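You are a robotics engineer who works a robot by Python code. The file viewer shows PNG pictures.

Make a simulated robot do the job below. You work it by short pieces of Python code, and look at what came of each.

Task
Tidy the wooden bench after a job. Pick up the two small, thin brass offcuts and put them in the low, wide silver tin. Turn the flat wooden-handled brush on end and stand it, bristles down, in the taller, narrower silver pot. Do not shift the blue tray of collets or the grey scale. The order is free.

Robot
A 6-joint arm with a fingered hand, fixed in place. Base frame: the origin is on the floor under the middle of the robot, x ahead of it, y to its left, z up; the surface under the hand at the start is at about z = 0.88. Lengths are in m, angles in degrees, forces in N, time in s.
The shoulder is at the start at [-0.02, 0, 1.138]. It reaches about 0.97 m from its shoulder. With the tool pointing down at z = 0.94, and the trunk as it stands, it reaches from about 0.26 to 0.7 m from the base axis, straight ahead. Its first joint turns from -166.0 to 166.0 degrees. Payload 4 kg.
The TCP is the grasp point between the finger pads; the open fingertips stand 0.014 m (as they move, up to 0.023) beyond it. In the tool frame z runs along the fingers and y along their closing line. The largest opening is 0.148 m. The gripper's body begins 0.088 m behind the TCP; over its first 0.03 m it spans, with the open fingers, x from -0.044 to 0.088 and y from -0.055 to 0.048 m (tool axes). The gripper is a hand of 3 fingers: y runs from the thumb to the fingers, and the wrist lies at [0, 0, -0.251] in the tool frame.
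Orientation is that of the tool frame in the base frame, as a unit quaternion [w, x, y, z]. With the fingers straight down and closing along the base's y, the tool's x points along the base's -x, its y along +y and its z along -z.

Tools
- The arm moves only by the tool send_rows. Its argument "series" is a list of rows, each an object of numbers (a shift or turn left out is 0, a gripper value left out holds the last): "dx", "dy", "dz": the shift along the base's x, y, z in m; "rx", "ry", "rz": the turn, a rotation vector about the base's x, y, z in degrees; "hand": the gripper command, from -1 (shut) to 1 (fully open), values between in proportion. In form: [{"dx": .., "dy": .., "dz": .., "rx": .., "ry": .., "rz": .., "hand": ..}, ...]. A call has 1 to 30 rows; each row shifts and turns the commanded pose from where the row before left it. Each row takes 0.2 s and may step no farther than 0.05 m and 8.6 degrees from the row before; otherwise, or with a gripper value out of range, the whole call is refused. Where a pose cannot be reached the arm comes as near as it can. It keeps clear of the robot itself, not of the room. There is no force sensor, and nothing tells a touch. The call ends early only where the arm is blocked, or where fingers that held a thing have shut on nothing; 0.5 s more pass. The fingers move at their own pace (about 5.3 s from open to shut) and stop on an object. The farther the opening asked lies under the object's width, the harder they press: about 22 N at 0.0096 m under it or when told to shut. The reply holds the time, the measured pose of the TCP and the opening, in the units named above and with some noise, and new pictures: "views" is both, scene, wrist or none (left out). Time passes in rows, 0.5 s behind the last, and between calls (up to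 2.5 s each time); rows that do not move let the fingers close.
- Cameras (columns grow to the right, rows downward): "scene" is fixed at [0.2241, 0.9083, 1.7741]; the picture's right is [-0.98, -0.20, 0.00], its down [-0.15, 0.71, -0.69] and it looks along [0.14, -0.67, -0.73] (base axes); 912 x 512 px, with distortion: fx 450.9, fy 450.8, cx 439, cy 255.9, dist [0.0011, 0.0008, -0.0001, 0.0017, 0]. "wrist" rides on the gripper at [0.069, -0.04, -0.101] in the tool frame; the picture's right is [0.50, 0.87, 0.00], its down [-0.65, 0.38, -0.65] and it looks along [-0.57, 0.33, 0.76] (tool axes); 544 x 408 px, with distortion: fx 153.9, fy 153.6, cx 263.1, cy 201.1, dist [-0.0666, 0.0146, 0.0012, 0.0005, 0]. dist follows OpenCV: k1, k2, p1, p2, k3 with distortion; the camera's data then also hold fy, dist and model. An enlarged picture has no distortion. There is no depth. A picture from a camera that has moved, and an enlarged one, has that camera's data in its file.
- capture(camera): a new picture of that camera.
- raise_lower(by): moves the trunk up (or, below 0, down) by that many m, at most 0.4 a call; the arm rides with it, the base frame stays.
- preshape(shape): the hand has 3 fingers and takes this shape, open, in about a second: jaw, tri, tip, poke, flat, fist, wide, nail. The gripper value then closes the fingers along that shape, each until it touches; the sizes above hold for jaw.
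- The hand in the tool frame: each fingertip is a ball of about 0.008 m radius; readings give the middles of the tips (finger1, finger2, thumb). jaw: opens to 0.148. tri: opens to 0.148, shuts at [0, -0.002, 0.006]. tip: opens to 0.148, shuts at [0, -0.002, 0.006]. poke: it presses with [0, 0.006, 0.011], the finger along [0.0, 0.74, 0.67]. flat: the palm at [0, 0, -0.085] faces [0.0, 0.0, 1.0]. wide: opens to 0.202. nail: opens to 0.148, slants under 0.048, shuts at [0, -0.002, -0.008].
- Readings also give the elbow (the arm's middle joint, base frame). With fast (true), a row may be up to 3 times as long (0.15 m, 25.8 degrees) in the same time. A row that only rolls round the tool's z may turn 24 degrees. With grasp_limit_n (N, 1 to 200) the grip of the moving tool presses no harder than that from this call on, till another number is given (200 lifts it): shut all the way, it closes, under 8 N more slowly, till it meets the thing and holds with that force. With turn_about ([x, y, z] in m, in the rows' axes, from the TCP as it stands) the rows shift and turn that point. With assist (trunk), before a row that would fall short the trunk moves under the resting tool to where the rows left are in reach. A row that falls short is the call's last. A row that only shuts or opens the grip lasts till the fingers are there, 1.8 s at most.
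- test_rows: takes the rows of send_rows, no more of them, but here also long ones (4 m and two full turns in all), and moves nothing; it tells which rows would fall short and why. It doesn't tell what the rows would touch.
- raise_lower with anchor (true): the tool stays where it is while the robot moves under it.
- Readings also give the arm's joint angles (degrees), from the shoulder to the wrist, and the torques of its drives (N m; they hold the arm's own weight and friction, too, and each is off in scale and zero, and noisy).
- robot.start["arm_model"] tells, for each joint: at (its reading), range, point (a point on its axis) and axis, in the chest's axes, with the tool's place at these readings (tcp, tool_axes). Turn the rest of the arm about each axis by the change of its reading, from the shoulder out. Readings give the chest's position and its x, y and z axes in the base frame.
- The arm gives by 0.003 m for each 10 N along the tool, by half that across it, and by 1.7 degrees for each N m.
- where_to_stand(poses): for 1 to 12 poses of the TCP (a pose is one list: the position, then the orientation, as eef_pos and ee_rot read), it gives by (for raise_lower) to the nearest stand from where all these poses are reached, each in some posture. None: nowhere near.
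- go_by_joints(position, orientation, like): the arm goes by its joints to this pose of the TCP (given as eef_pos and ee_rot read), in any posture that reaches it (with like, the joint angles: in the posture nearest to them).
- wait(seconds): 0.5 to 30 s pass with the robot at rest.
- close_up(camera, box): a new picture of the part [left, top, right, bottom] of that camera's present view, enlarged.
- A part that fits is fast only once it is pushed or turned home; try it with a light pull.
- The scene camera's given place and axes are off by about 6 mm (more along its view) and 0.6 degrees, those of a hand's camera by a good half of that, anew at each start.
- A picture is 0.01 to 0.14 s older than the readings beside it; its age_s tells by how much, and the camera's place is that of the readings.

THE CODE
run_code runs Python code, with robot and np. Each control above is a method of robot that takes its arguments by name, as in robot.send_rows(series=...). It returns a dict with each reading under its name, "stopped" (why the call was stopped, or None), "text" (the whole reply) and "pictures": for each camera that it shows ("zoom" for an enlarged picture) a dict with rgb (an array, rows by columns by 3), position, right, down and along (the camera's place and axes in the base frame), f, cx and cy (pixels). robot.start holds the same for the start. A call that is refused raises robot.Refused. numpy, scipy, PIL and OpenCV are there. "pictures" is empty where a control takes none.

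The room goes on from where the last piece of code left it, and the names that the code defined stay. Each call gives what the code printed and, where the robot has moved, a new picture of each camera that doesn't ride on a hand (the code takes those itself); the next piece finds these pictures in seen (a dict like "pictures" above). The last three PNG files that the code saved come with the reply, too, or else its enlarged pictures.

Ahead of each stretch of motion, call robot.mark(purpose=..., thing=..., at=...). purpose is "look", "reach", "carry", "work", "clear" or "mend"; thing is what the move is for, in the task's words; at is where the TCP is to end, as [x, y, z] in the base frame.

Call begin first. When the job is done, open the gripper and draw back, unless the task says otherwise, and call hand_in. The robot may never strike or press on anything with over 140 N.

Request:
begin()

```text
The code runs in /workdir/runs/start0.
t: 0.0
eef_pos: [0.4182, 0.122, 1.1855]
ee_rot: [0.0, 0.001, 1.0, 0.0]
gripper_width: 0.1479
shape: jaw
fingertips: [[0.0716, 0.041, 0.0057], [-0.0706, 0.0404, 0.0062], [-0.001, -0.0821, 0.0064]]
joint angles: [-16.9, 5.1, 0.0, 94.9, -2.1, 73.5, -72.6]
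joint torques: [-0.63, -13.08, 0.19, -6.74, 0.0, -0.06, -0.09]
elbow: [0.0921, 0.0225, 1.4963]
trunk travel left (down, up): [-0.287, 0.03]
chest position: [-0.051, -0.0004, 1.1415]
chest axes: [[0.993, 0.0, -0.1183], [0.0, 1.0, 0.0], [0.1183, 0.0, 0.993]]
at 0 s; pictures: scene
```

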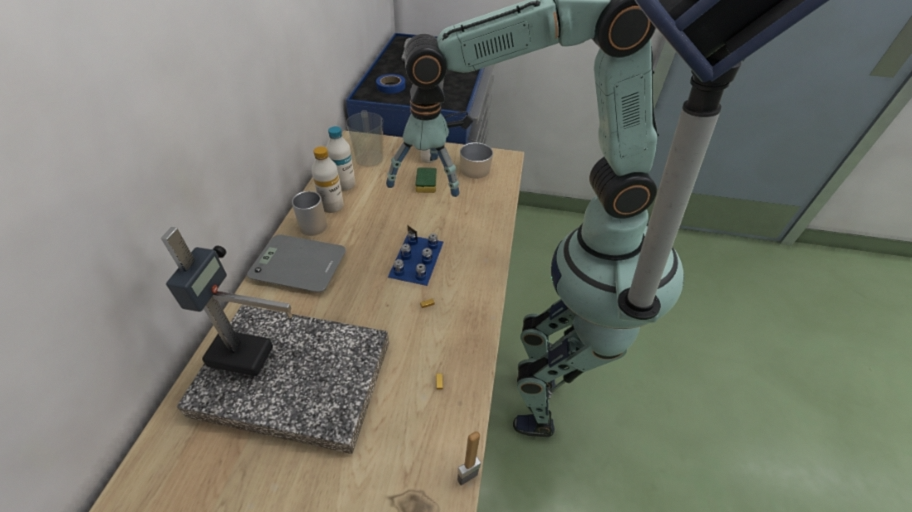

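```python
import numpy as np, json
from PIL import Image
print(robot.start.keys())
print(robot.start['arm_model'])
for k,v in robot.start['pictures'].items():
    print(k,{a:(b if a!='rgb' else b.shape) for a,b in v.items()})
r=robot.capture(camera='wrist')
w=r['pictures']['wrist']
print({a:(b if a!='rgb' else b.shape) for a,b in w.items()})
Image.fromarray(w['rgb']).resize((1088,816),Image.LANCZOS).save('w0.png')
z=robot.close_up(camera='scene',box=[400,400,540,505])
print({a:(b if a!='rgb' else b.shape) for a,b in z['pictures']['zoom'].items()})
Image.fromarray(z['pictures']['zoom']['rgb']).save('z_brush.png')
zb=z['pictures']['zoom']
z=robot.close_up(camera='scene',box=[220,90,540,330])
Image.fromarray(z['pictures']['zoom']['rgb']).save('z_far.png')
```

```text
dict_keys(['stopped', 'text', 't', 'eef_pos', 'ee_rot', 'gripper_width', 'shape', 'fingertips', 'joint angles', 'joint torques', 'elbow', 'trunk travel left (down, up)', 'chest position', 'chest axes', 'pictures', 'arm_model'])
{'at': [-16.89, 5.06, 0.0, 94.86, -2.07, 73.55, -72.64], 'range': [[-164.0, 164.0], [-84.0, 118.0], [0.0, 0.0], [2.0, 147.0], [-164.0, 164.0], [-115.0, 115.0], [-172.0, 172.0]], 'point': [[0.03, 0.0, -0.1675], [0.03, 0.0, 0.0], [0.0395, 0.0029, 0.1119], [0.0979, 0.0206, 0.3696], [0.2084, 0.0541, 0.388], [0.4299, 0.1214, 0.3475], [0.4382, 0.1214, 0.278]], 'axis': [[0.0, 0.0, -1.0], [-0.2905, 0.9569, 0.0], [0.0, 0.0, 0.0], [-0.2905, 0.9569, 0.0], [0.9426, 0.2861, -0.1724], [-0.2962, 0.9545, -0.0355], [0.1189, 0.0, -0.9929]], 'slides': [False, False, False, False, False, False, False], 'tcp': [0.4597, 0.1214, 0.0986], 'tool_axes': [[-0.9929, 0.0, -0.1189], [0.0, 1.0, 0.0], [0.1189, 0.0, -0.9929]]}
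scene {'position': array([0.2241, 0.9083, 1.7741]), 'right': array([-0.9789, -0.2041,  0.    ]), 'down': array([-0.1484,  0.7119, -0.6864]), 'along': array([ 0.1401, -0.6719, -0.7272]), 'f': 450.9, 'cx': 439.0, 'cy': 255.9, 'fy': 450.8, 'dist': array([ 0.0011,  0.0008, -0.0001,  0.0017,  0.    ]), 'model': 'radial', 'age_s': 0.114, 'rgb': (512, 912, 3)}
wrist {'position': array([0.3486, 0.0806, 1.2857]), 'right': array([-0.499 ,  0.8666, -0.0015]), 'down': array([0.655 , 0.3782, 0.6541]), 'along': array([ 0.5675,  0.3254, -0.7564]), 'f': 153.9, 'cx': 263.1, 'cy': 201.1, 'fy': 153.6, 'dist': array([-0.0666,  0.0146,  0.0012,  0.0005,  0.    ]), 'model': 'radial', 'age_s': 0.036, 'rgb': (408, 544, 3)}
{'position': array([0.3486, 0.0806, 1.2857]), 'right': array([-0.499 ,  0.8666, -0.0015]), 'down': array([0.655 , 0.3782, 0.6541]), 'along': array([ 0.5675,  0.3254, -0.7564]), 'f': 153.9, 'cx': 263.1, 'cy': 201.1, 'fy': 153.6, 'dist': array([-0.0666,  0.0146,  0.0012,  0.0005,  0.    ]), 'model': 'radial', 'age_s': 0.036, 'rgb': (408, 544, 3)}
{'position': array([0.2241, 0.9083, 1.7741]), 'right': array([-0.9789, -0.2041,  0.    ]), 'down': array([-0.1484,  0.7119, -0.6864]), 'along': array([ 0.1401, -0.6719, -0.7272]), 'f': 2201.9, 'cx': 305.6, 'cy': -703.2, 'age_s': 0.114, 'rgb': (514, 912, 3)}
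at 0 s; pictures: w0.png, z_brush.png, z_far.png
```

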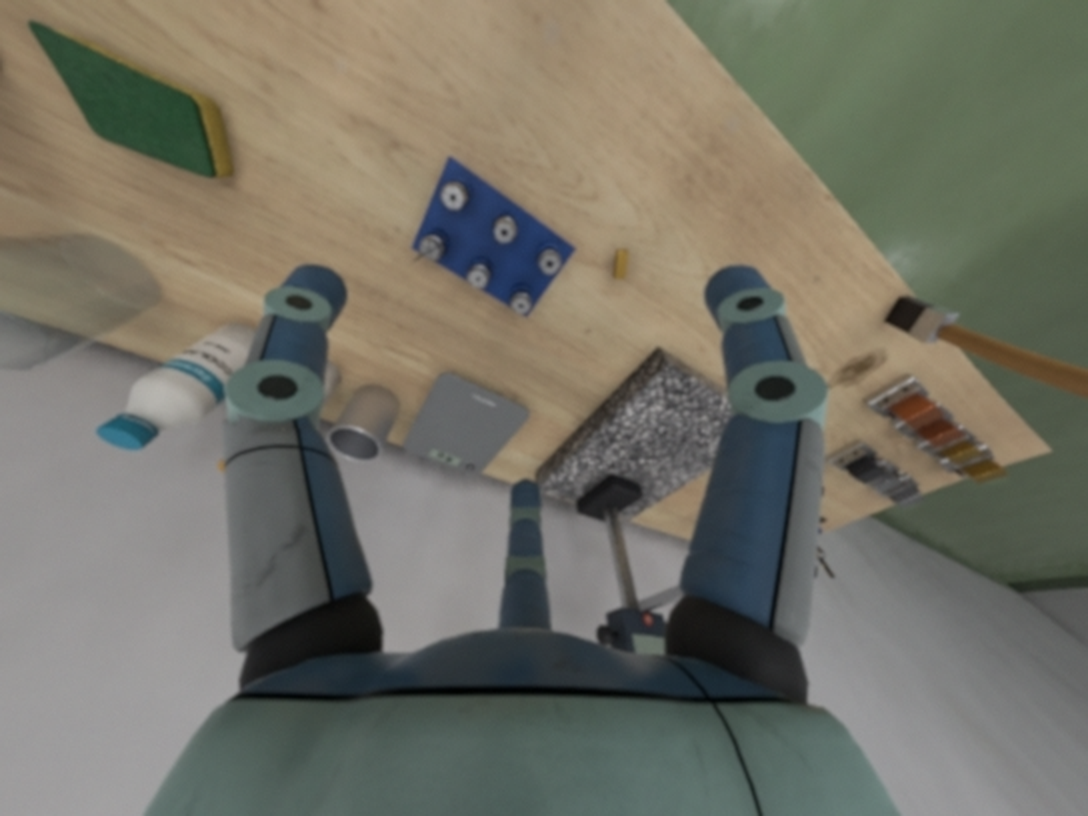

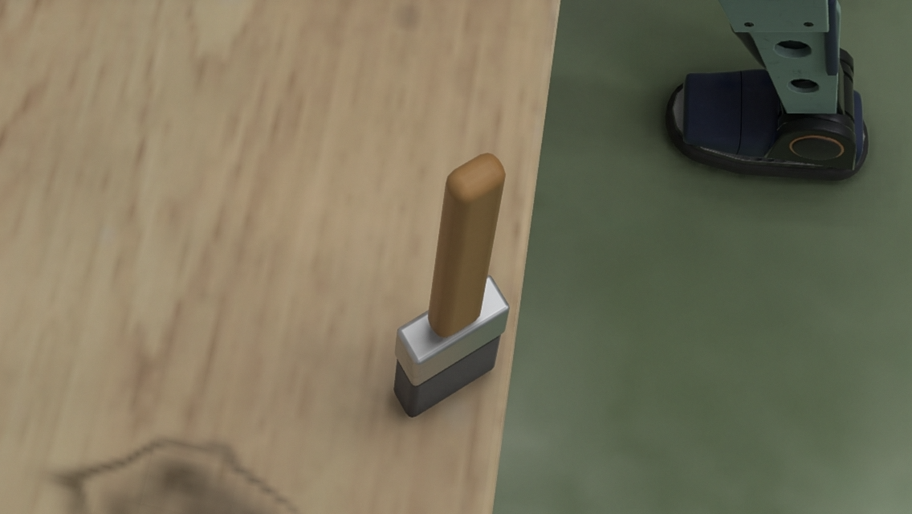

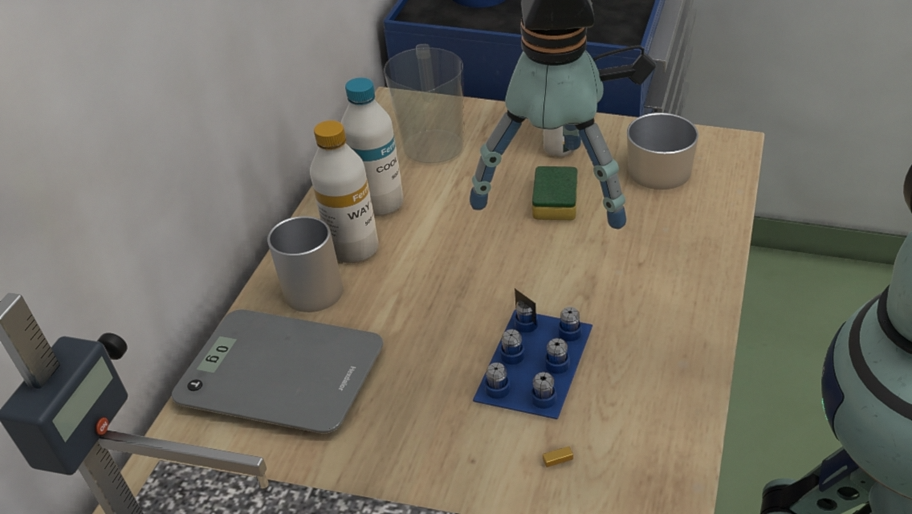

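```python
import cv2
def ray(p,u,v):
    if 'dist' in p and p.get('dist') is not None:
        K=np.array([[p['f'],0,p['cx']],[0,p.get('fy',p['f']),p['cy']],[0,0,1]])
        x,y=cv2.undistortPointsIter(np.array([[[u,v]]],float),K,np.array(p['dist']),None,None,(3,100,1e-9))[0,0]
    else:
        x=(u-p['cx'])/p['f']; y=(v-p['cy'])/p['f']
    d=p['right']*x+p['down']*y+p['along']
    return np.array(p['position']),d/np.linalg.norm(d)
def hit(p,u,v,z):
    o,d=ray(p,u,v); return o+d*(z-o[2])/d[2]
def proj(p,P):
    P=np.atleast_2d(P)-p['position']
    c=np.stack([P@p['right'],P@p['down'],P@p['along']],1)
    if 'dist' in p:
        K=np.array([[p['f'],0,p['cx']],[0,p.get('fy',p['f']),p['cy']],[0,0,1]])
        return cv2.projectPoints(c,np.zeros(3),np.zeros(3),K,np.array(p['dist']))[0][:,0]
    return np.stack([c[:,0]/c[:,2]*p['f']+p['cx'],c[:,1]/c[:,2]*p['f']+p['cy']],1)
def tri(rs):
    A=np.zeros((3,3));b=np.zeros(3)
    for o,d in rs:
        M=np.eye(3)-np.outer(d,d);A+=M;b+=M@o
    P=np.linalg.solve(A,b)
    return P,[float(np.linalg.norm(np.cross(P-o,d))) for o,d in rs]
def zoom(cam,box,name=None):
    z=robot.close_up(camera=cam,box=[int(b) for b in box])['pictures']['zoom']
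    if name: Image.fromarray(z['rgb']).save(name)
    return z
np.set_printoptions(precision=4,suppress=True)
S=robot.start['pictures']['scene']; W0=w
zA=zoom('scene',[390,281,466,324],'zA.png')
zB=zoom('scene',[401,360,477,403],'zB.png')
zT=zoom('scene',[395,120,531,196],'zT.png')
```

```text
at 0 s; pictures: zA.png, zB.png, zT.png
```

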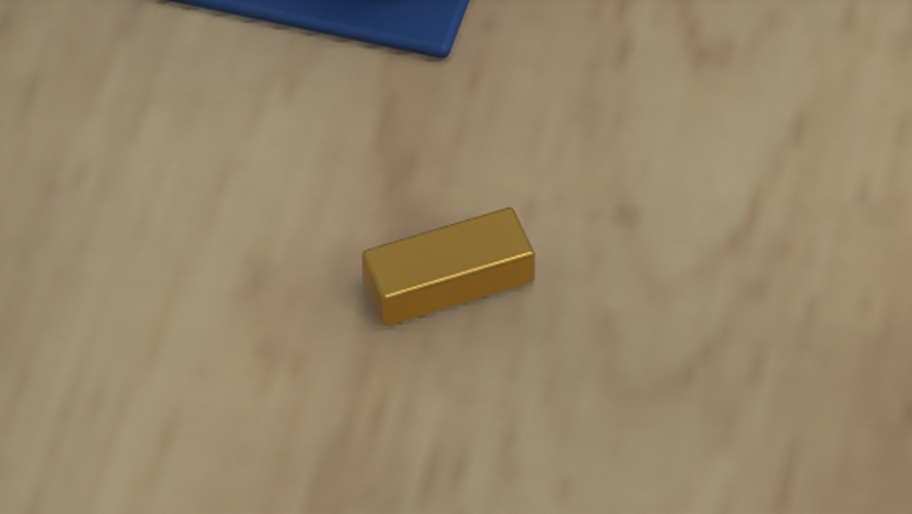

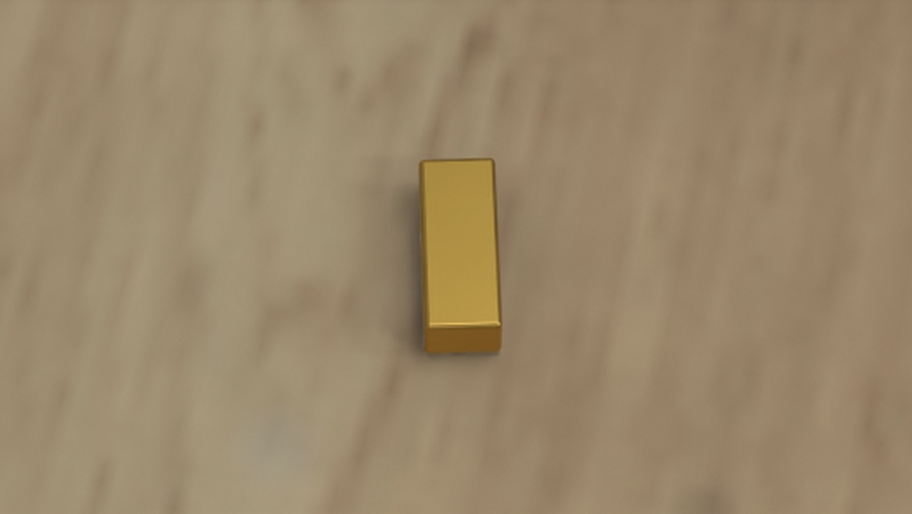

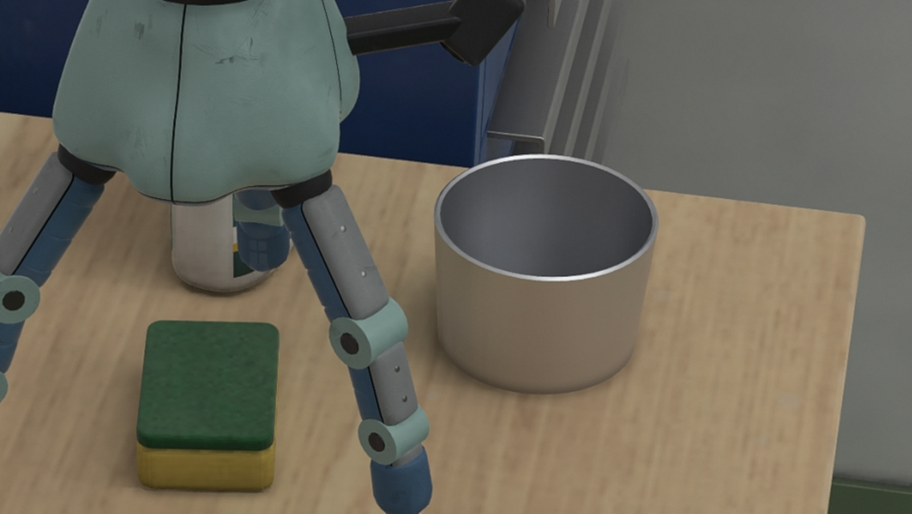

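```python
zP=zoom('scene',[250,170,386,246],'zP.png')
wA=zoom('wrist',[195,65,335,170],'wA.png')
wB=zoom('wrist',[424,120,544,210],'wB.png')
print(wA['rgb'].shape)
for n,z,pts in [('A',zA,[(363,251),(513,207),(535,252),(385,297)]),('B',zB,[(420,160),(495,157),(501,324),(427,326)])]:
    P=np.array([hit(z,u,v,0.888) for u,v in pts]);print(n,P,P.mean(0),np.linalg.norm(P-np.roll(P,1,0),axis=1))
```

```text
(410, 544, 3)
A [[0.4083 0.2522 0.888 ]
 [0.3804 0.2346 0.888 ]
 [0.3734 0.2452 0.888 ]
 [0.4011 0.2627 0.888 ]] [0.3908 0.2487 0.888 ] [0.0128 0.0329 0.0126 0.0328]
B [[0.3298 0.4341 0.888 ]
 [0.3166 0.4308 0.888 ]
 [0.309  0.4627 0.888 ]
 [0.3218 0.4657 0.888 ]] [0.3193 0.4483 0.888 ] [0.0326 0.0137 0.0328 0.0132]
at 0 s; pictures: zP.png, wA.png, wB.png
```

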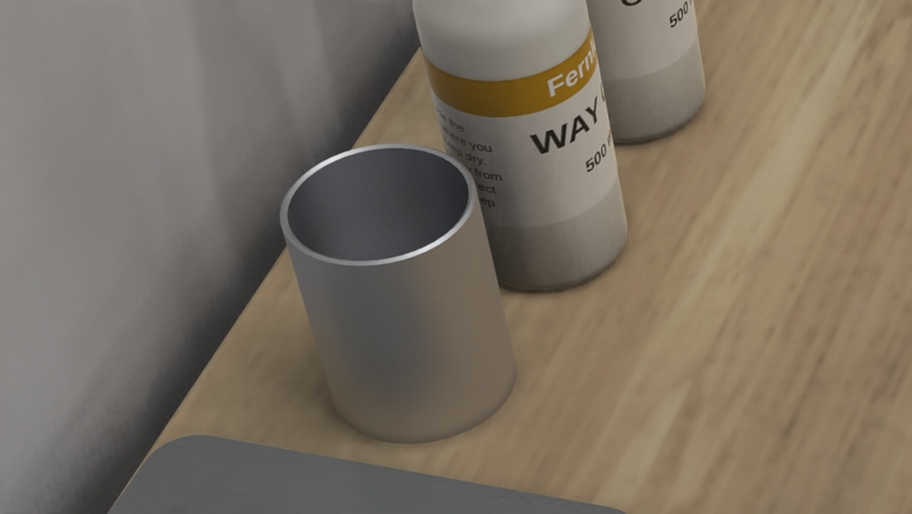

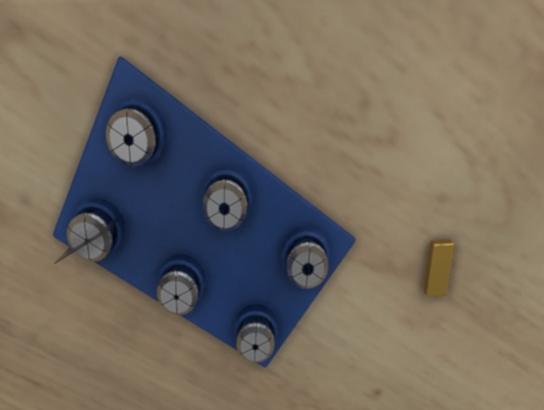

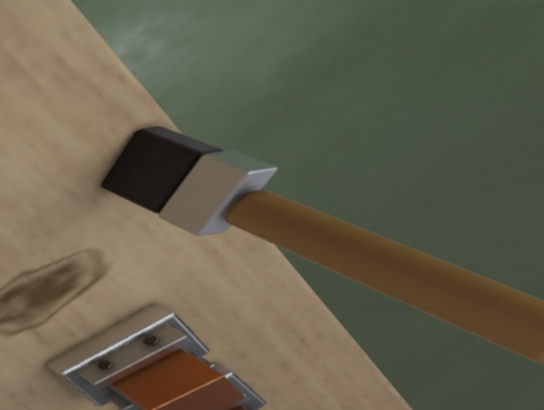

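```python
zC=zoom('scene',[360,220,480,288],'zC.png')
zBr=zoom('scene',[415,426,525,488],'zBr.png')
wP=zoom('wrist',[130,160,250,250],'wP.png')
```

```text
at 0 s; pictures: zC.png, zBr.png, wP.png
```

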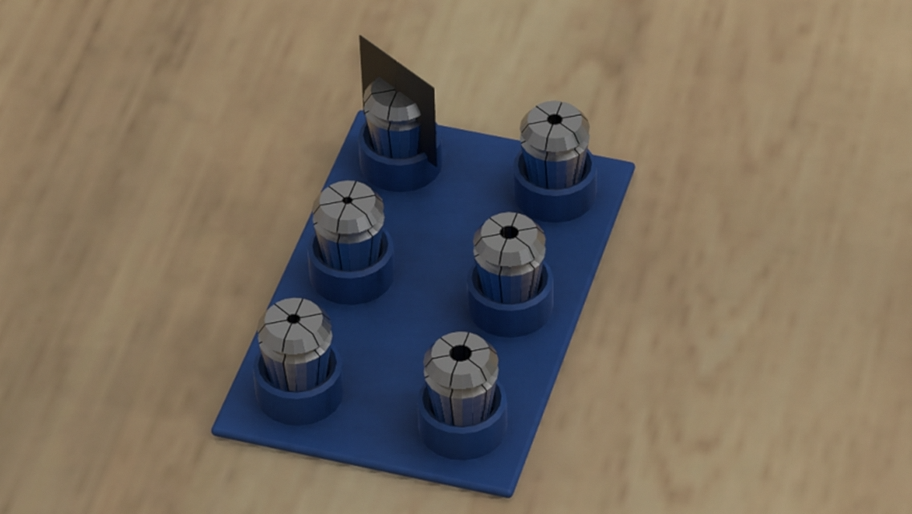

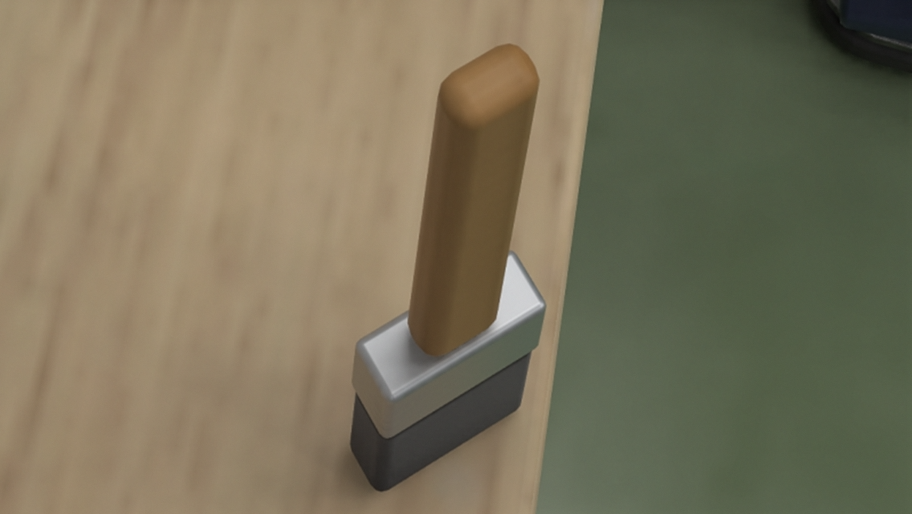

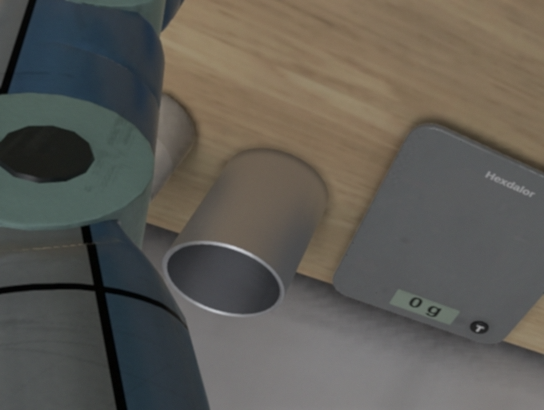

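```python
M=[('tray c1',zC,(635,163),wA,(120,57)),('tray c2',zC,(512,493),wA,(355,239)),('tray c3',zC,(212,430),wA,(266,367)),('tray c4',zC,(359,111),wA,(53,235)),
('col1',zC,(555,119),wA,(128.5,139.5)),('col2',zC,(509.5,232),wA,(224,208.5)),('col3',zC,(460.5,353),wA,(307.5,269)),('col4',zC,(293.5,318.5),wA,(255,347)),('col5',zC,(347.5,200),wA,(176.5,297)),
('A top',zA,(449,252),wA,(439.5,269)),
('pot rim',zP,(378,204),wP,(224,279)),
('ferr top +x-y',zBr,(357,343),wB,(248,173)),('ferr top -x-y',zBr,(513,252),wB,(277,168)),('ferr top +x+y',zBr,(393,399),wB,(201,235)),
('bristle +x+y',zBr,(379,492),wB,(101,186)),('bristle +x-y',zBr,(350,446),wB,(135,131)),
]
for n,a,pa,b,pb in M:
    P,e=tri([ray(a,*pa),ray(b,*pb)]);print(n,P,np.round(e,4))
print('tips',[ (robot.start['eef_pos']+np.array([-t[0],t[1],-t[2]])) for t in robot.start['fingertips']])
print(proj(zT,[ (robot.start['eef_pos']+np.array([-t[0],t[1],-t[2]])) for t in robot.start['fingertips']]))
zH=zoom('scene',[360,135,490,208],'zH.png')
print(proj(zH,[ (robot.start['eef_pos']+np.array([-t[0],t[1],-t[2]])) for t in robot.start['fingertips']]))
print(proj(W0,[ (robot.start['eef_pos']+np.array([-t[0],t[1],-t[2]])) for t in robot.start['fingertips']])*2)
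```

```text
tray c1 [0.3971 0.01   0.8646] [0.0007 0.0007]
tray c2 [0.406  0.184  0.8727] [0.0001 0.0001]
tray c3 [0.5156 0.1778 0.8733] [0.0011 0.0011]
tray c4 [0.5087 0.003  0.8642] [0.0012 0.0012]
col1 [0.4234 0.0336 0.9051] [0.0002 0.0002]
col2 [0.4264 0.0964 0.9087] [0.0004 0.0004]
col3 [0.4296 0.1584 0.9114] [0.0006 0.0006]
col4 [0.4904 0.1545 0.9119] [0.0016 0.0016]
col5 [0.4874 0.093  0.9095] [0.0015 0.0015]
A top [0.3916 0.2438 0.8813] [0.0005 0.0005]
pot rim [0.7874 0.0277 0.9712] [0.0044 0.0044]
ferr top +x-y [0.231  0.6272 0.935 ] [0.0172 0.0172]
ferr top -x-y [0.2145 0.6104 0.9506] [0.0035 0.0035]
ferr top +x+y [0.2415 0.6431 0.9405] [0.0034 0.0034]
bristle +x+y [0.2414 0.6425 0.8763] [0.0025 0.0025]
bristle +x-y [0.2308 0.6281 0.8698] [0.0168 0.0168]
tips [array([0.3466, 0.163 , 1.1798]), array([0.4888, 0.1624, 1.1793]), array([0.4192, 0.0399, 1.1791])]
[[398.1151 465.3447]
 [-37.4065 408.8871]
 [255.7631 221.6054]]
[[661.748  380.0822]
 [206.5439 321.0731]
 [512.9627 125.3275]]
[[729.9729 292.0064]
 [527.9978 489.3328]
 [331.6911 295.0637]]
at 0 s; pictures: zH.png
```

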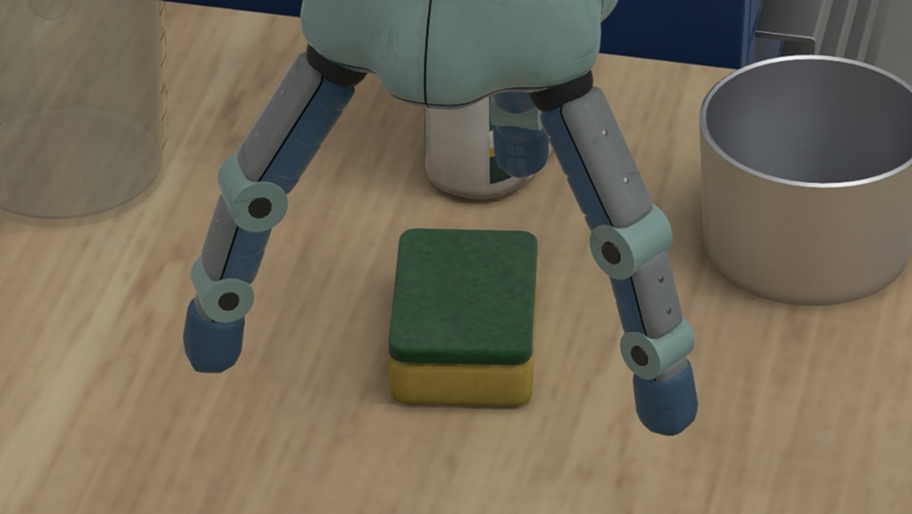

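```python
from scipy.optimize import least_squares
from scipy.spatial.transform import Rotation as Rot, Slerp
def q2R(q): return Rot.from_quat([q[1],q[2],q[3],q[0]]).as_matrix()
def R2q(R):
    q=Rot.from_matrix(R).as_quat(); return [float(q[3]),float(q[0]),float(q[1]),float(q[2])]
CAL={'s':np.zeros(6),'w':np.zeros(6)}
def kind(p): return 's' if np.linalg.norm(p['position']-S['position'])<1e-3 else 'w'
def cor(p,cal=None):
    c=(cal or CAL)[kind(p)]
    A=np.stack([p['right'],p['down'],p['along']],1)
    B=A@Rot.from_rotvec(c[3:]).as_matrix()
    q=dict(p);q['position']=p['position']+A@c[:3];q['right'],q['down'],q['along']=B.T
    return q
wG=zoom('wrist',[250,160,370,250],'wG.png')
zG=zoom('scene',[160,225,460,460],'zG.png')
wS=zoom('wrist',[0,0,140,105],'wS.png')
```

```text
at 0 s; pictures: wG.png, zG.png, wS.png
```

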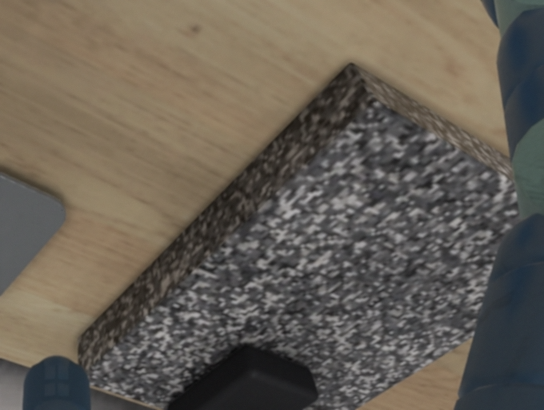

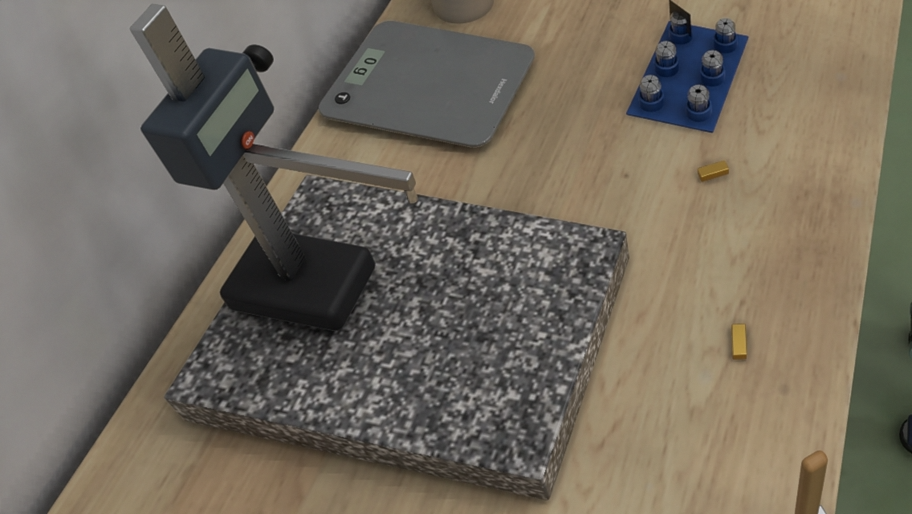

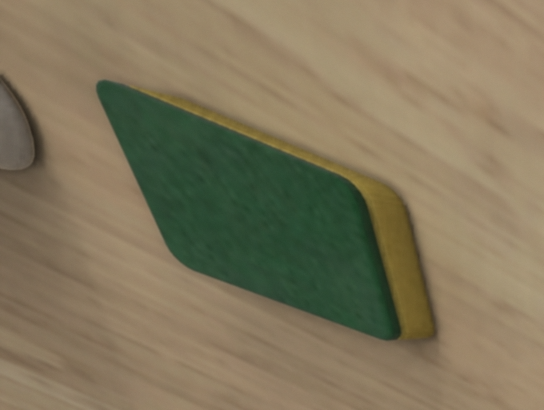

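```python
def tiles(cam):
    out=[]
    if cam=='scene':
        for x in (150,285,400):
            for y in (130,205,280,355,426):
                out.append(zoom('scene',[x,y,x+152,y+86]))
    else:
        for x in (0,128,256,384):
            for y in (0,100,200):
                out.append(zoom('wrist',[x,y,x+160,y+120]))
    return out
ST=tiles('scene'); WT=[tiles('wrist')]
RES=0.001; X0,Y0=0.15,-0.5; NX,NY=750,1300
gx,gy=np.meshgrid(X0+RES*np.arange(NX),Y0+RES*np.arange(NY),indexing='ij')
def ortho(T,z):
    P=np.stack([gx.ravel(),gy.ravel(),np.full(gx.size,z)],1)
    img=np.zeros((NX,NY,3),np.uint8);best=np.zeros((NX,NY))
    for t in T:
        c=cor(t);uv=proj(c,P).reshape(NX,NY,2).astype(np.float32)
        front=((P-c['position'])@c['along']).reshape(NX,NY)>0.01
        h,w_=t['rgb'].shape[:2]
        m=np.minimum(np.minimum(uv[...,0],w_-1-uv[...,0]),np.minimum(uv[...,1],h-1-uv[...,1]))*front
        im=cv2.remap(cv2.GaussianBlur(t['rgb'],(0,0),0.7),uv[...,0],uv[...,1],cv2.INTER_LINEAR)
        k=m>best;img[k]=im[k];best[k]=m[k]
    return img
oS=ortho(ST,0.875);oW=ortho(WT[0],0.875)
Image.fromarray(oS).save('oS.png');Image.fromarray(oW).save('oW.png')
```

```text
at 0 s; pictures: oS.png, oW.png
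```

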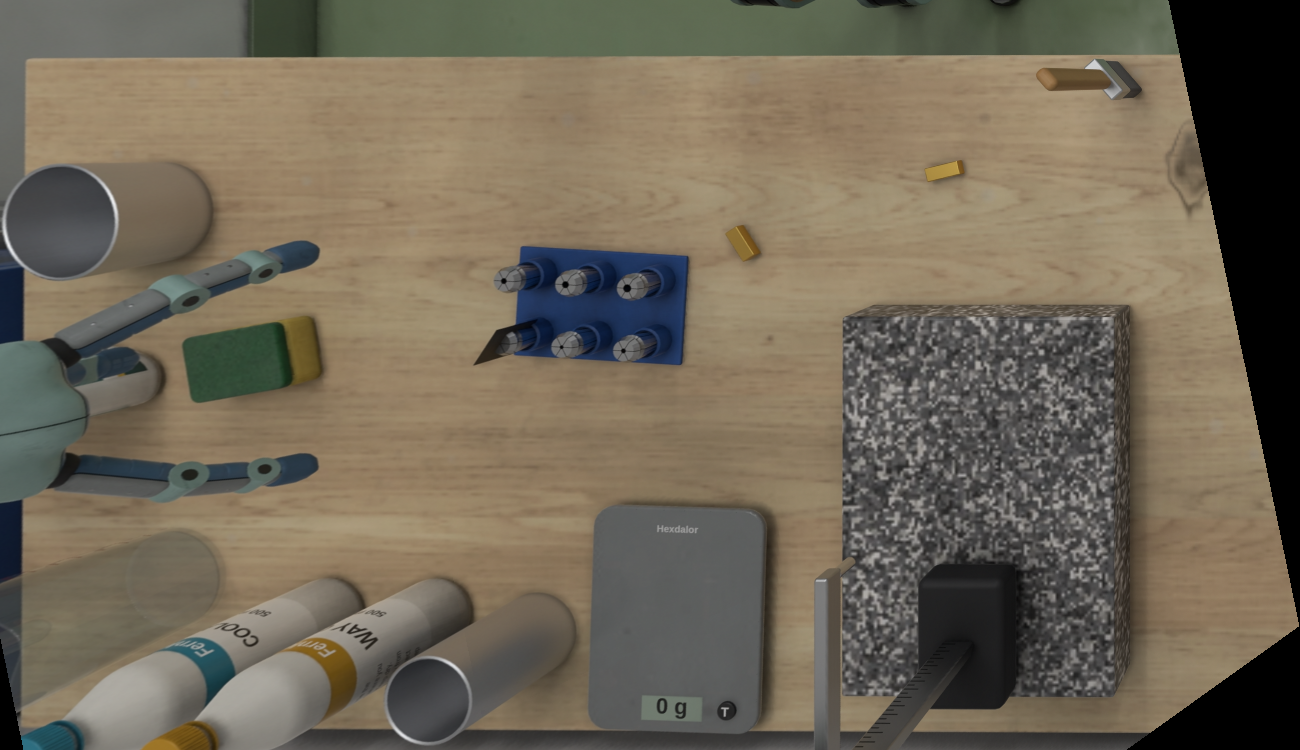

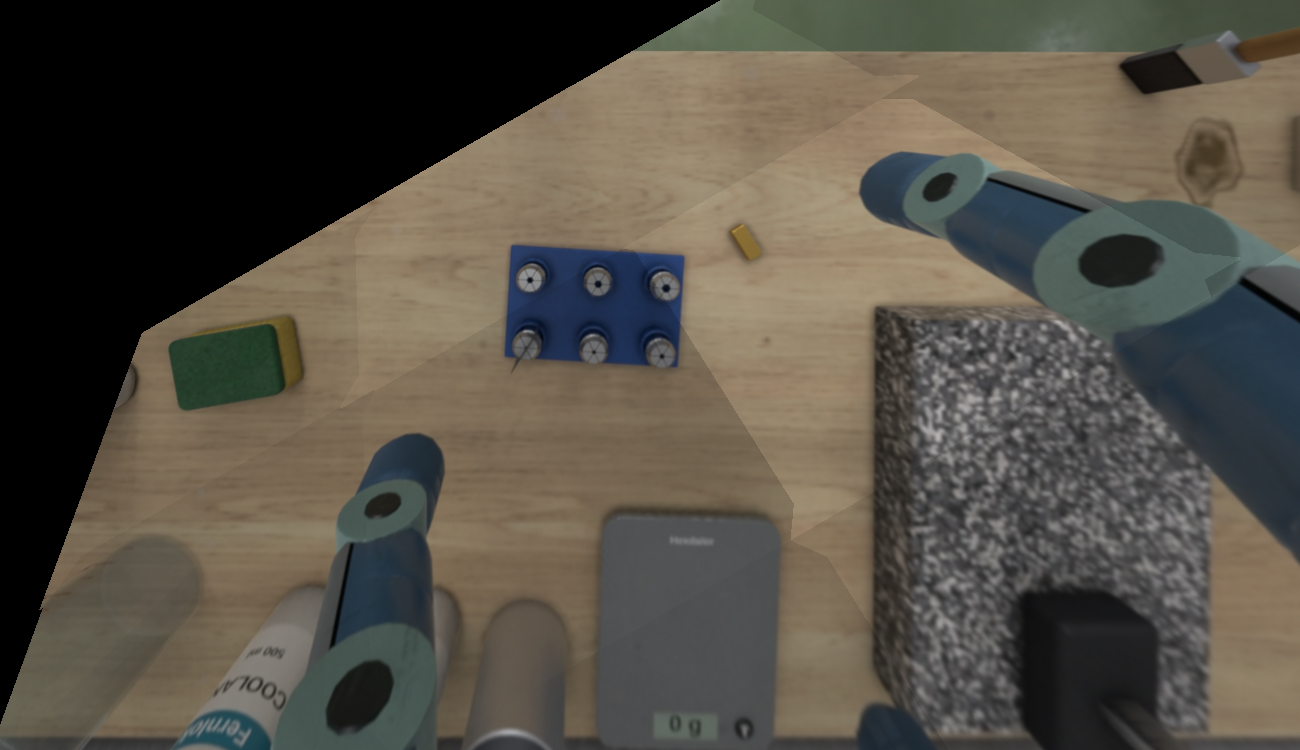

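```python
ZT=0.88
def woodmask(o):
    hsv=cv2.cvtColor(cv2.GaussianBlur(o,(0,0),1.5),cv2.COLOR_RGB2HSV)
    return (hsv[...,0]>8)&(hsv[...,0]<26)&(hsv[...,1]>55)&(hsv[...,1]<125)&(hsv[...,2]>60)
def hp(o):
    g=np.log(cv2.cvtColor(o,cv2.COLOR_RGB2GRAY).astype(np.float32)+5)
    return cv2.GaussianBlur(g,(0,0),1.2)-cv2.GaussianBlur(g,(0,0),6)
def match(Ta,Tb,ca,cb,R=14,H=22,thr=0.6):
    oa=ortho(Ta,ZT);ha=hp(oa);ma=cv2.erode(woodmask(oa).astype(np.uint8),np.ones((13,13)))
    out=[]
    for t in Tb:
        ob=ortho([t],ZT);hb=hp(ob);mb=cv2.erode(woodmask(ob).astype(np.uint8),np.ones((13,13)))
        for i in range(H+R,NX-H-R,24):
            for j in range(H+R,NY-H-R,24):
                if not(ma[i-H:i+H+1,j-H:j+H+1].all() and mb[i-H:i+H+1,j-H:j+H+1].all()):continue
                c=cv2.matchTemplate(ha[i-H-R:i+H+R+1,j-H-R:j+H+R+1],hb[i-H:i+H+1,j-H:j+H+1],cv2.TM_CCOEFF_NORMED)
                a,b=np.unravel_index(c.argmax(),c.shape)
                if c[a,b]<thr or a in(0,2*R) or b in (0,2*R):continue
                da=0.5*(c[a-1,b]-c[a+1,b])/(c[a-1,b]-2*c[a,b]+c[a+1,b]);db=0.5*(c[a,b-1]-c[a,b+1])/(c[a,b-1]-2*c[a,b]+c[a,b+1])
                Pb=[X0+RES*i,Y0+RES*j,ZT];Pa=[X0+RES*(i+a-R+da),Y0+RES*(j+b-R+db),ZT]
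                out.append((ca,proj(cor(ca),Pa)[0],cb,proj(cor(cb),Pb)[0]))
    return out
def pin(p): return {k:v for k,v in p.items() if k not in('dist','fy','rgb')}
def rays(p,uv):
    d=np.outer((uv[:,0]-p['cx'])/p['f'],p['right'])+np.outer((uv[:,1]-p['cy'])/p['f'],p['down'])+p['along'];return d
def hits(p,uv,z):
    d=rays(p,np.atleast_2d(np.array(uv,float)));return p['position']+d*((z-p['position'][2])/d[:,2])[:,None]
Sp=pin(S);WC=[pin(W0)]
KNOWN=[]  # (picture, pixel, 3D point, sigma m)
tp=[np.array(robot.start['eef_pos'])+q2R(robot.start['ee_rot'])@np.array(t) for t in robot.start['fingertips']]
KNOWN+=[(zH,(667,408),tp[0],0.002),(zH,(212,347),tp[1],0.002),(zH,(520,152),tp[2],0.002)]
PAIRS=[(a,pa,b,pb) for n,a,pa,b,pb in M if n.startswith(('tray','col','A top','pot'))]
def solve(MS):
    global ZT
    G=[(m[0][0],np.array([x[1] for x in m]),m[0][2],np.array([x[3] for x in m])) for m in MS if len(m)]
    def f(x):
        cal={'s':x[:6],'w':x[6:12]};z=x[12]
        r=[x[:3]/np.array([.004,.004,.007]),x[3:6]/.007,x[6:9]/np.array([.0025,.0025,.004]),x[9:12]/.004,[(z-0.88)/0.006]]
        for a,ua,b,ub in G:
            d=(hits(cor(a,cal),ua,z)-hits(cor(b,cal),ub,z))[:,:2]/np.array([0.001,0.002]);r.append(d.ravel())
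        for p,uv,P,s in KNOWN:
            o,d=ray(cor(p,cal),*uv);r.append(np.cross(P-o,d)/s)
        for a,pa,b,pb in PAIRS:
            o1,d1=ray(cor(a,cal),*pa);o2,d2=ray(cor(b,cal),*pb);n=np.cross(d1,d2);r.append([(o1-o2)@n/np.linalg.norm(n)/0.0007])
        return np.concatenate(r)
    s=least_squares(f,np.r_[CAL['s'],CAL['w'],ZT],loss='soft_l1',f_scale=1.5,x_scale=0.003)
    CAL['s']=s.x[:6];CAL['w']=s.x[6:12];ZT=s.x[12]
    sd=np.sqrt(np.diag(np.linalg.inv(s.jac.T@s.jac)))
    print('n',[len(m) for m in MS],'x',s.x,'\nsd',sd,'med',np.median(abs(s.fun)))
for it in range(3):
    MS=[match(ST,WT[0],Sp,WC[0],R=14 if it==0 else 8)]
    solve(MS)
for n,a,pa,b,pb in M:
    P,e=tri([ray(cor(a),*pa),ray(cor(b),*pb)]);print(n,P,np.round(e,4))
```

```text
n [142] x [-0.0057 -0.0028 -0.0011  0.0056  0.005  -0.005   0.0014 -0.0017  0.0037
 -0.0061  0.0012 -0.004   0.8828] 
sd [0.0032 0.0021 0.006  0.0016 0.0028 0.0028 0.0022 0.0018 0.0015 0.0011
 0.0024 0.0028 0.0031] med 0.118699519007337
n [205] x [-0.0066  0.0001 -0.0015  0.0086  0.0062 -0.0058  0.0009 -0.0015  0.0036
 -0.0047  0.0019 -0.0044  0.8827] 
sd [0.0033 0.0018 0.006  0.0011 0.0027 0.0029 0.0021 0.0018 0.0015 0.0017
 0.0025 0.0029 0.003 ] med 0.07143922739127895
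n [206] x [-0.0066 -0.0002 -0.0017  0.0082  0.0061 -0.0056  0.001  -0.0019  0.0035
 -0.0061  0.002  -0.0042  0.8829] 
sd [0.0033 0.0017 0.006  0.001  0.0027 0.0028 0.0022 0.0018 0.0015 0.0011
 0.0025 0.0029 0.003 ] med 0.06831762055964363
tray c1 [0.396  0.0166 0.8867] [0.0003 0.0003]
tray c2 [0.4055 0.1823 0.8857] [0.0004 0.0004]
tray c3 [0.5128 0.1769 0.8863] [0.0001 0.0001]
tray c4 [0.5037 0.0101 0.8855] [0.0001 0.0001]
col1 [0.4215 0.0388 0.9249] [0.0001 0.0001]
col2 [0.4249 0.098  0.9247] [0.0001 0.0001]
col3 [0.4285 0.1574 0.9245] [0.0002 0.0002]
col4 [0.4879 0.1541 0.9248] [0.0002 0.0002]
col5 [0.4842 0.095  0.925 ] [0.0001 0.0001]
A top [0.3917 0.2404 0.892 ] [0.0002 0.0002]
pot rim [0.7817 0.0311 0.9806] [0.0001 0.0001]
ferr top +x-y [0.2323 0.6206 0.9363] [0.0168 0.0168]
ferr top -x-y [0.2159 0.6038 0.952 ] [0.003 0.003]
ferr top +x+y [0.2426 0.6366 0.9421] [0.0035 0.0035]
bristle +x+y [0.2425 0.6358 0.879 ] [0.0031 0.0031]
bristle +x-y [0.2321 0.6214 0.8723] [0.0159 0.0159]
at 0 s; pictures: none, as the robot has not moved
```

```python
for n,pa,pb in [('f1',(357,343),(201,235)),('f2',(513,252),(248,173)),('f3',(545,304),(277,168)),('b1',(350,446),(101,186))]:
    print(n,tri([ray(cor(zBr),*pa),ray(cor(wB),*pb)]))
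F=np.array([hit(cor(zBr),u,v,0.945) for u,v in [(357,343),(513,252),(546,304),(393,400)]]);print(F,F.mean(0),np.linalg.norm(F-np.roll(F,1,0),axis=1))
d=F[0]-F[1]+F[3]-F[2];print('az',np.degrees(np.arctan2(d[1],d[0])))
for z in (1.03,1.04,1.05,1.06,1.07): print(z,hit(cor(zBr),490,80,z))
print('handle w',[hit(cor(zBr),u,v,1.05) for u,v in [(441,85),(510,43),(540,85),(470,127)]])
for n,z,pts in [('A',zA,[(363,251),(513,207),(535,252),(385,297)]),('B',zB,[(420,160),(495,157),(501,324),(427,326)])]:
    P=np.array([hit(cor(z),u,v,0.892) for u,v in pts]);print(n,P,P.mean(0),np.linalg.norm(P-np.roll(P,1,0),axis=1))
print('B bottom',hit(cor(zB),463,354,ZT),'top',[hit(cor(zB),464,325,ZT+h) for h in(.007,.008,.009,.01)])
# pot
print('pot',[hit(cor(zP),u,v,0.9806) for u,v in [(280,215),(477,192),(395,143),(362,266),(287,215),(470,192)]], hit(cor(zP),410,443,ZT))
for z in (0.95,0.96,0.97):
    print('tin',z,[hit(cor(zT),u,v,z) for u,v in [(434,215),(658,220),(545,154),(545,280)]])
print(hit(cor(zT),537,393,ZT))
print('bottle base',hit(cor(zP),545,291,ZT),hit(cor(zP),627,235,ZT), [hit(cor(S),321,151,z) for z in (1.06,1.08,1.1)])
def frame(az,pitch):
    # tool z at azimuth az, pitched down by pitch; tool x (camera side) up / outward
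    a,p=np.radians(az),np.radians(pitch)
    z=np.array([np.cos(a)*np.cos(p),np.sin(a)*np.cos(p),-np.sin(p)]);x=np.array([np.cos(a)*np.sin(p),np.sin(a)*np.sin(p),np.cos(p)])
    return np.stack([x,np.cross(z,x),z],1)
for P,az,p in [([.225,.62,1.03],43,15),([.17,.565,1.05],43,15),([.225,.62,1.04],43,90),([.78,.03,1.04],-10,15),([.78,.03,1.17],-10,15),([.78,.03,1.04],0,90),([.78,.03,1.17],0,90),([.32,.445,.885],104,90),([.39,.24,.885],32,90),([.36,-.33,.97],0,90)]:
    print(P,az,p,robot.where_to_stand(poses=[list(P)+R2q(frame(az,p))])['text'])
```

```text
f1 (array([0.2481, 0.6282, 0.9474]), [0.0003697286463107567, 0.00036972864631072694])
f2 (array([0.2192, 0.6025, 0.9466]), [0.00041121203637865496, 0.0004112120363786522])
f3 (array([0.2106, 0.6119, 0.9468]), [0.00015445523956241197, 0.00015445523956244956])
b1 (array([0.2472, 0.6288, 0.8844]), [0.000262687827335058, 0.00026268782733499316])
[[0.2485 0.6274 0.945 ]
 [0.2187 0.6019 0.945 ]
 [0.2102 0.6111 0.945 ]
 [0.2391 0.6371 0.945 ]] [0.2291 0.6194 0.945 ] [0.0136 0.0392 0.0126 0.0388]
az 41.335524384403534
1.03 [0.2294 0.6012 1.03  ]
1.04 [0.2294 0.6054 1.04  ]
1.05 [0.2294 0.6095 1.05  ]
1.06 [0.2294 0.6137 1.06  ]
1.07 [0.2294 0.6178 1.07  ]
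handle w [array([0.2386, 0.6125, 1.05  ]), array([0.2267, 0.6015, 1.05  ]), array([0.2197, 0.6085, 1.05  ]), array([0.2318, 0.6193, 1.05  ])]
A [[0.4093 0.2439 0.892 ]
 [0.3814 0.226  0.892 ]
 [0.3744 0.2366 0.892 ]
 [0.4021 0.2545 0.892 ]] [0.3918 0.2403 0.892 ] [0.0129 0.0331 0.0127 0.033 ]
B [[0.3306 0.4271 0.892 ]
 [0.3173 0.4237 0.892 ]
 [0.3097 0.4558 0.892 ]
 [0.3225 0.4589 0.892 ]] [0.32   0.4414 0.892 ] [0.0328 0.0137 0.033  0.0132]
B bottom [0.316  0.4582 0.8829] top [array([0.3163, 0.4562, 0.8899]), array([0.3162, 0.4567, 0.8909]), array([0.3161, 0.4572, 0.8919]), array([0.316 , 0.4578, 0.8929])]
pot [array([0.8182, 0.0462, 0.9806]), array([0.745 , 0.0149, 0.9806]), array([ 0.7912, -0.0085,  0.9806]), array([0.7723, 0.0692, 0.9806]), array([0.8154, 0.0456, 0.9806]), array([0.7478, 0.0155, 0.9806])] [0.7717 0.0701 0.8829]
tin 0.95 [array([ 0.4155, -0.3414,  0.95  ]), array([ 0.3084, -0.3607,  0.95  ]), array([ 0.3708, -0.4068,  0.95  ]), array([ 0.3546, -0.2987,  0.95  ])]
tin 0.96 [array([ 0.4133, -0.3262,  0.96  ]), array([ 0.3075, -0.3453,  0.96  ]), array([ 0.3691, -0.3908,  0.96  ]), array([ 0.3531, -0.284 ,  0.96  ])]
tin 0.97 [array([ 0.411, -0.311,  0.97 ]), array([ 0.3065, -0.3299,  0.97  ]), array([ 0.3674, -0.3749,  0.97  ]), array([ 0.3516, -0.2694,  0.97  ])]
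[ 0.3543 -0.3009  0.8829]
bottle base [ 0.7517 -0.0356  0.8829] [ 0.7294 -0.0806  0.8829] [array([ 0.7742, -0.0939,  1.06  ]), array([ 0.759 , -0.0659,  1.08  ]), array([ 0.7438, -0.0378,  1.1   ])]
[0.225, 0.62, 1.03] 43 15 by: 0.0
[0.17, 0.565, 1.05] 43 15 by: None
[0.225, 0.62, 1.04] 43 90 by: 0.0
[0.78, 0.03, 1.04] -10 15 by: 0.0
[0.78, 0.03, 1.17] -10 15 by: 0.0
[0.78, 0.03, 1.04] 0 90 by: None
[0.78, 0.03, 1.17] 0 90 by: None
[0.32, 0.445, 0.885] 104 90 by: 0.0
[0.39, 0.24, 0.885] 32 90 by: 0.0
[0.36, -0.33, 0.97] 0 90 by: 0.0
at 0 s; pictures: scene
```

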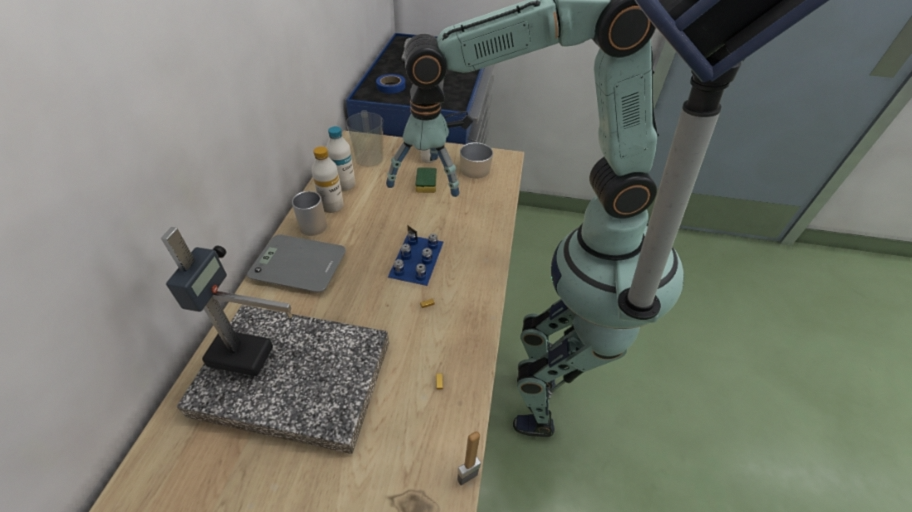

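```python
from scipy.interpolate import CubicSpline, PchipInterpolator
from scipy.spatial.transform import RotationSpline
CMD={'p':np.array(robot.start['eef_pos'],float),'R':q2R(robot.start['ee_rot']),'h':1.0}
def hv(wd): return float(np.clip(wd/0.148*2-1,-1,1))
def plan(wps,vmax=0.04,wmax=7.5,start=None,blend=0.35,minrows=2,ramp=2.0):
    """wps: (pos,R,hand or None). Rounded corners, eased ends."""
    st=start or CMD
    P=[st['p']]+[np.array(w_[0],float) for w_ in wps];Rs=[st['R']]+[w_[1] for w_ in wps];Hs=[st['h']]
    for w_ in wps: Hs.append(Hs[-1] if w_[2] is None else w_[2])
    rv=[Rot.from_matrix(Rs[i+1]@Rs[i].T).as_rotvec() for i in range(len(wps))]
    T=[max(np.linalg.norm(P[i+1]-P[i])/(wps[i][3] if len(wps[i])>3 else vmax),np.degrees(np.linalg.norm(rv[i]))/wmax,1e-3) for i in range(len(wps))]
    t=np.r_[0,np.cumsum(T)];dt=0.02;k=max(int(ramp/dt),1)
    ts=np.clip(np.arange(-ramp,t[-1]+ramp+dt,dt),0,t[-1])
    fr=np.stack([np.convolve(np.clip((ts-t[i])/T[i],0,1),np.ones(k)/k,'valid') for i in range(len(wps))],1)
    n=max(int(np.ceil(t[-1]+ramp)),minrows);idx=np.round(np.linspace(0,len(fr)-1,n+1)).astype(int)[1:]
    rows=[];poses=[];p0,R0=P[0],Rs[0]
    for j in idx:
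        f=fr[j];p=P[0]+sum(f[i]*(P[i+1]-P[i]) for i in range(len(wps)));R=Rs[0]
        for i in range(len(wps)):R=Rot.from_rotvec(f[i]*rv[i]).as_matrix()@R
        h=Hs[0]+sum(f[i]*(Hs[i+1]-Hs[i]) for i in range(len(wps)))
        d=p-p0;r=np.degrees(Rot.from_matrix(R@R0.T).as_rotvec())
        rows.append(dict(dx=float(d[0]),dy=float(d[1]),dz=float(d[2]),rx=float(r[0]),ry=float(r[1]),rz=float(r[2]),hand=float(np.clip(h,-1,1))))
        poses.append((p,R,h));p0,R0=p,R
    return rows,poses
def show(r):
    print('stopped',r['stopped'],'t',r['t'],'pos',r['eef_pos'],'w',r['gripper_width'],'\n tips',np.array(r['fingertips']).tolist(),'\n joints',r['joint angles'],'tq',r['joint torques'],'chest',r['chest position'])
    print(' err mm',1000*(np.array(r['eef_pos'])-CMD['p']),'deg',np.degrees(Rot.from_matrix(q2R(r['ee_rot'])@CMD['R'].T).as_rotvec()))
def go(pl,**kw):
    global LAST
    rows,poses=pl
    assert len(rows)<=30,len(rows)
    r=robot.send_rows(series=rows,**kw);LAST=r
    CMD['p'],CMD['R'],CMD['h']=poses[-1]
    show(r)
    if r['stopped']:print(r['text'])
    return r
BR=np.array([0.2293,0.620,1.045])
for az,p in [(41.3,5),(41.3,10),(45,10),(41.3,15)]:
    Rg=frame(az,p);G=BR-Rg@np.array([0,-0.0047,0.006])
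    pre=G+np.array([0,0,0.10])
    pl=plan([(pre,Rg,hv(0.06)),(G,Rg,None)])
    print(az,p,len(pl[0]),robot.test_rows(series=pl[0])['text'])
```

```text
41.3 5 25 would fall short: row 17, 18, 19, 20, 21, 22 (row 17: joint 4 at its end (1 is at the shoulder); short by 0.027 m and 8.0 degrees; another posture of the arm reaches the last pose; with assist the robot looks for a place from which the rows are in reach)
fingertips at the last pose, as now bent (base frame): [[0.265, 0.59, 1.115], [0.255, 0.581, 0.974], [0.179, 0.678, 1.044]]
41.3 10 25 would fall short: row 16, 17, 18, 19, 20, 21, 22, 25 (row 16: joint 4 at its end (1 is at the shoulder); short by 0.004 m and 1.0 degrees; another posture of the arm reaches the last pose; with assist the robot looks for a place from which the rows are in reach)
fingertips at the last pose, as now bent (base frame): [[0.269, 0.594, 1.114], [0.25, 0.577, 0.975], [0.178, 0.678, 1.044]]
45 10 24 would fall short: row 16, 17, 18, 19, 20, 21, 22, 23, 24 (row 16: joint 4 at its end (1 is at the shoulder); short by 0.009 m and 3.0 degrees; another posture of the arm reaches the last pose; with assist the robot looks for a place from which the rows are in reach)
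fingertips at the last pose, as now bent (base frame): [[0.269, 0.596, 1.115], [0.252, 0.578, 0.975], [0.174, 0.674, 1.045]]
41.3 15 25 would fall short: row 16, 17, 18, 19, 20, 21, 22, 23, 24, 25 (row 16: joint 4 at its end (1 is at the shoulder); short by 0.004 m and 1.0 degrees; another posture of the arm reaches the last pose; with assist the robot looks for a place from which the rows are in reach)
fingertips at the last pose, as now bent (base frame): [[0.273, 0.598, 1.114], [0.245, 0.573, 0.977], [0.178, 0.678, 1.045]]
at 0 s; pictures: scene
```

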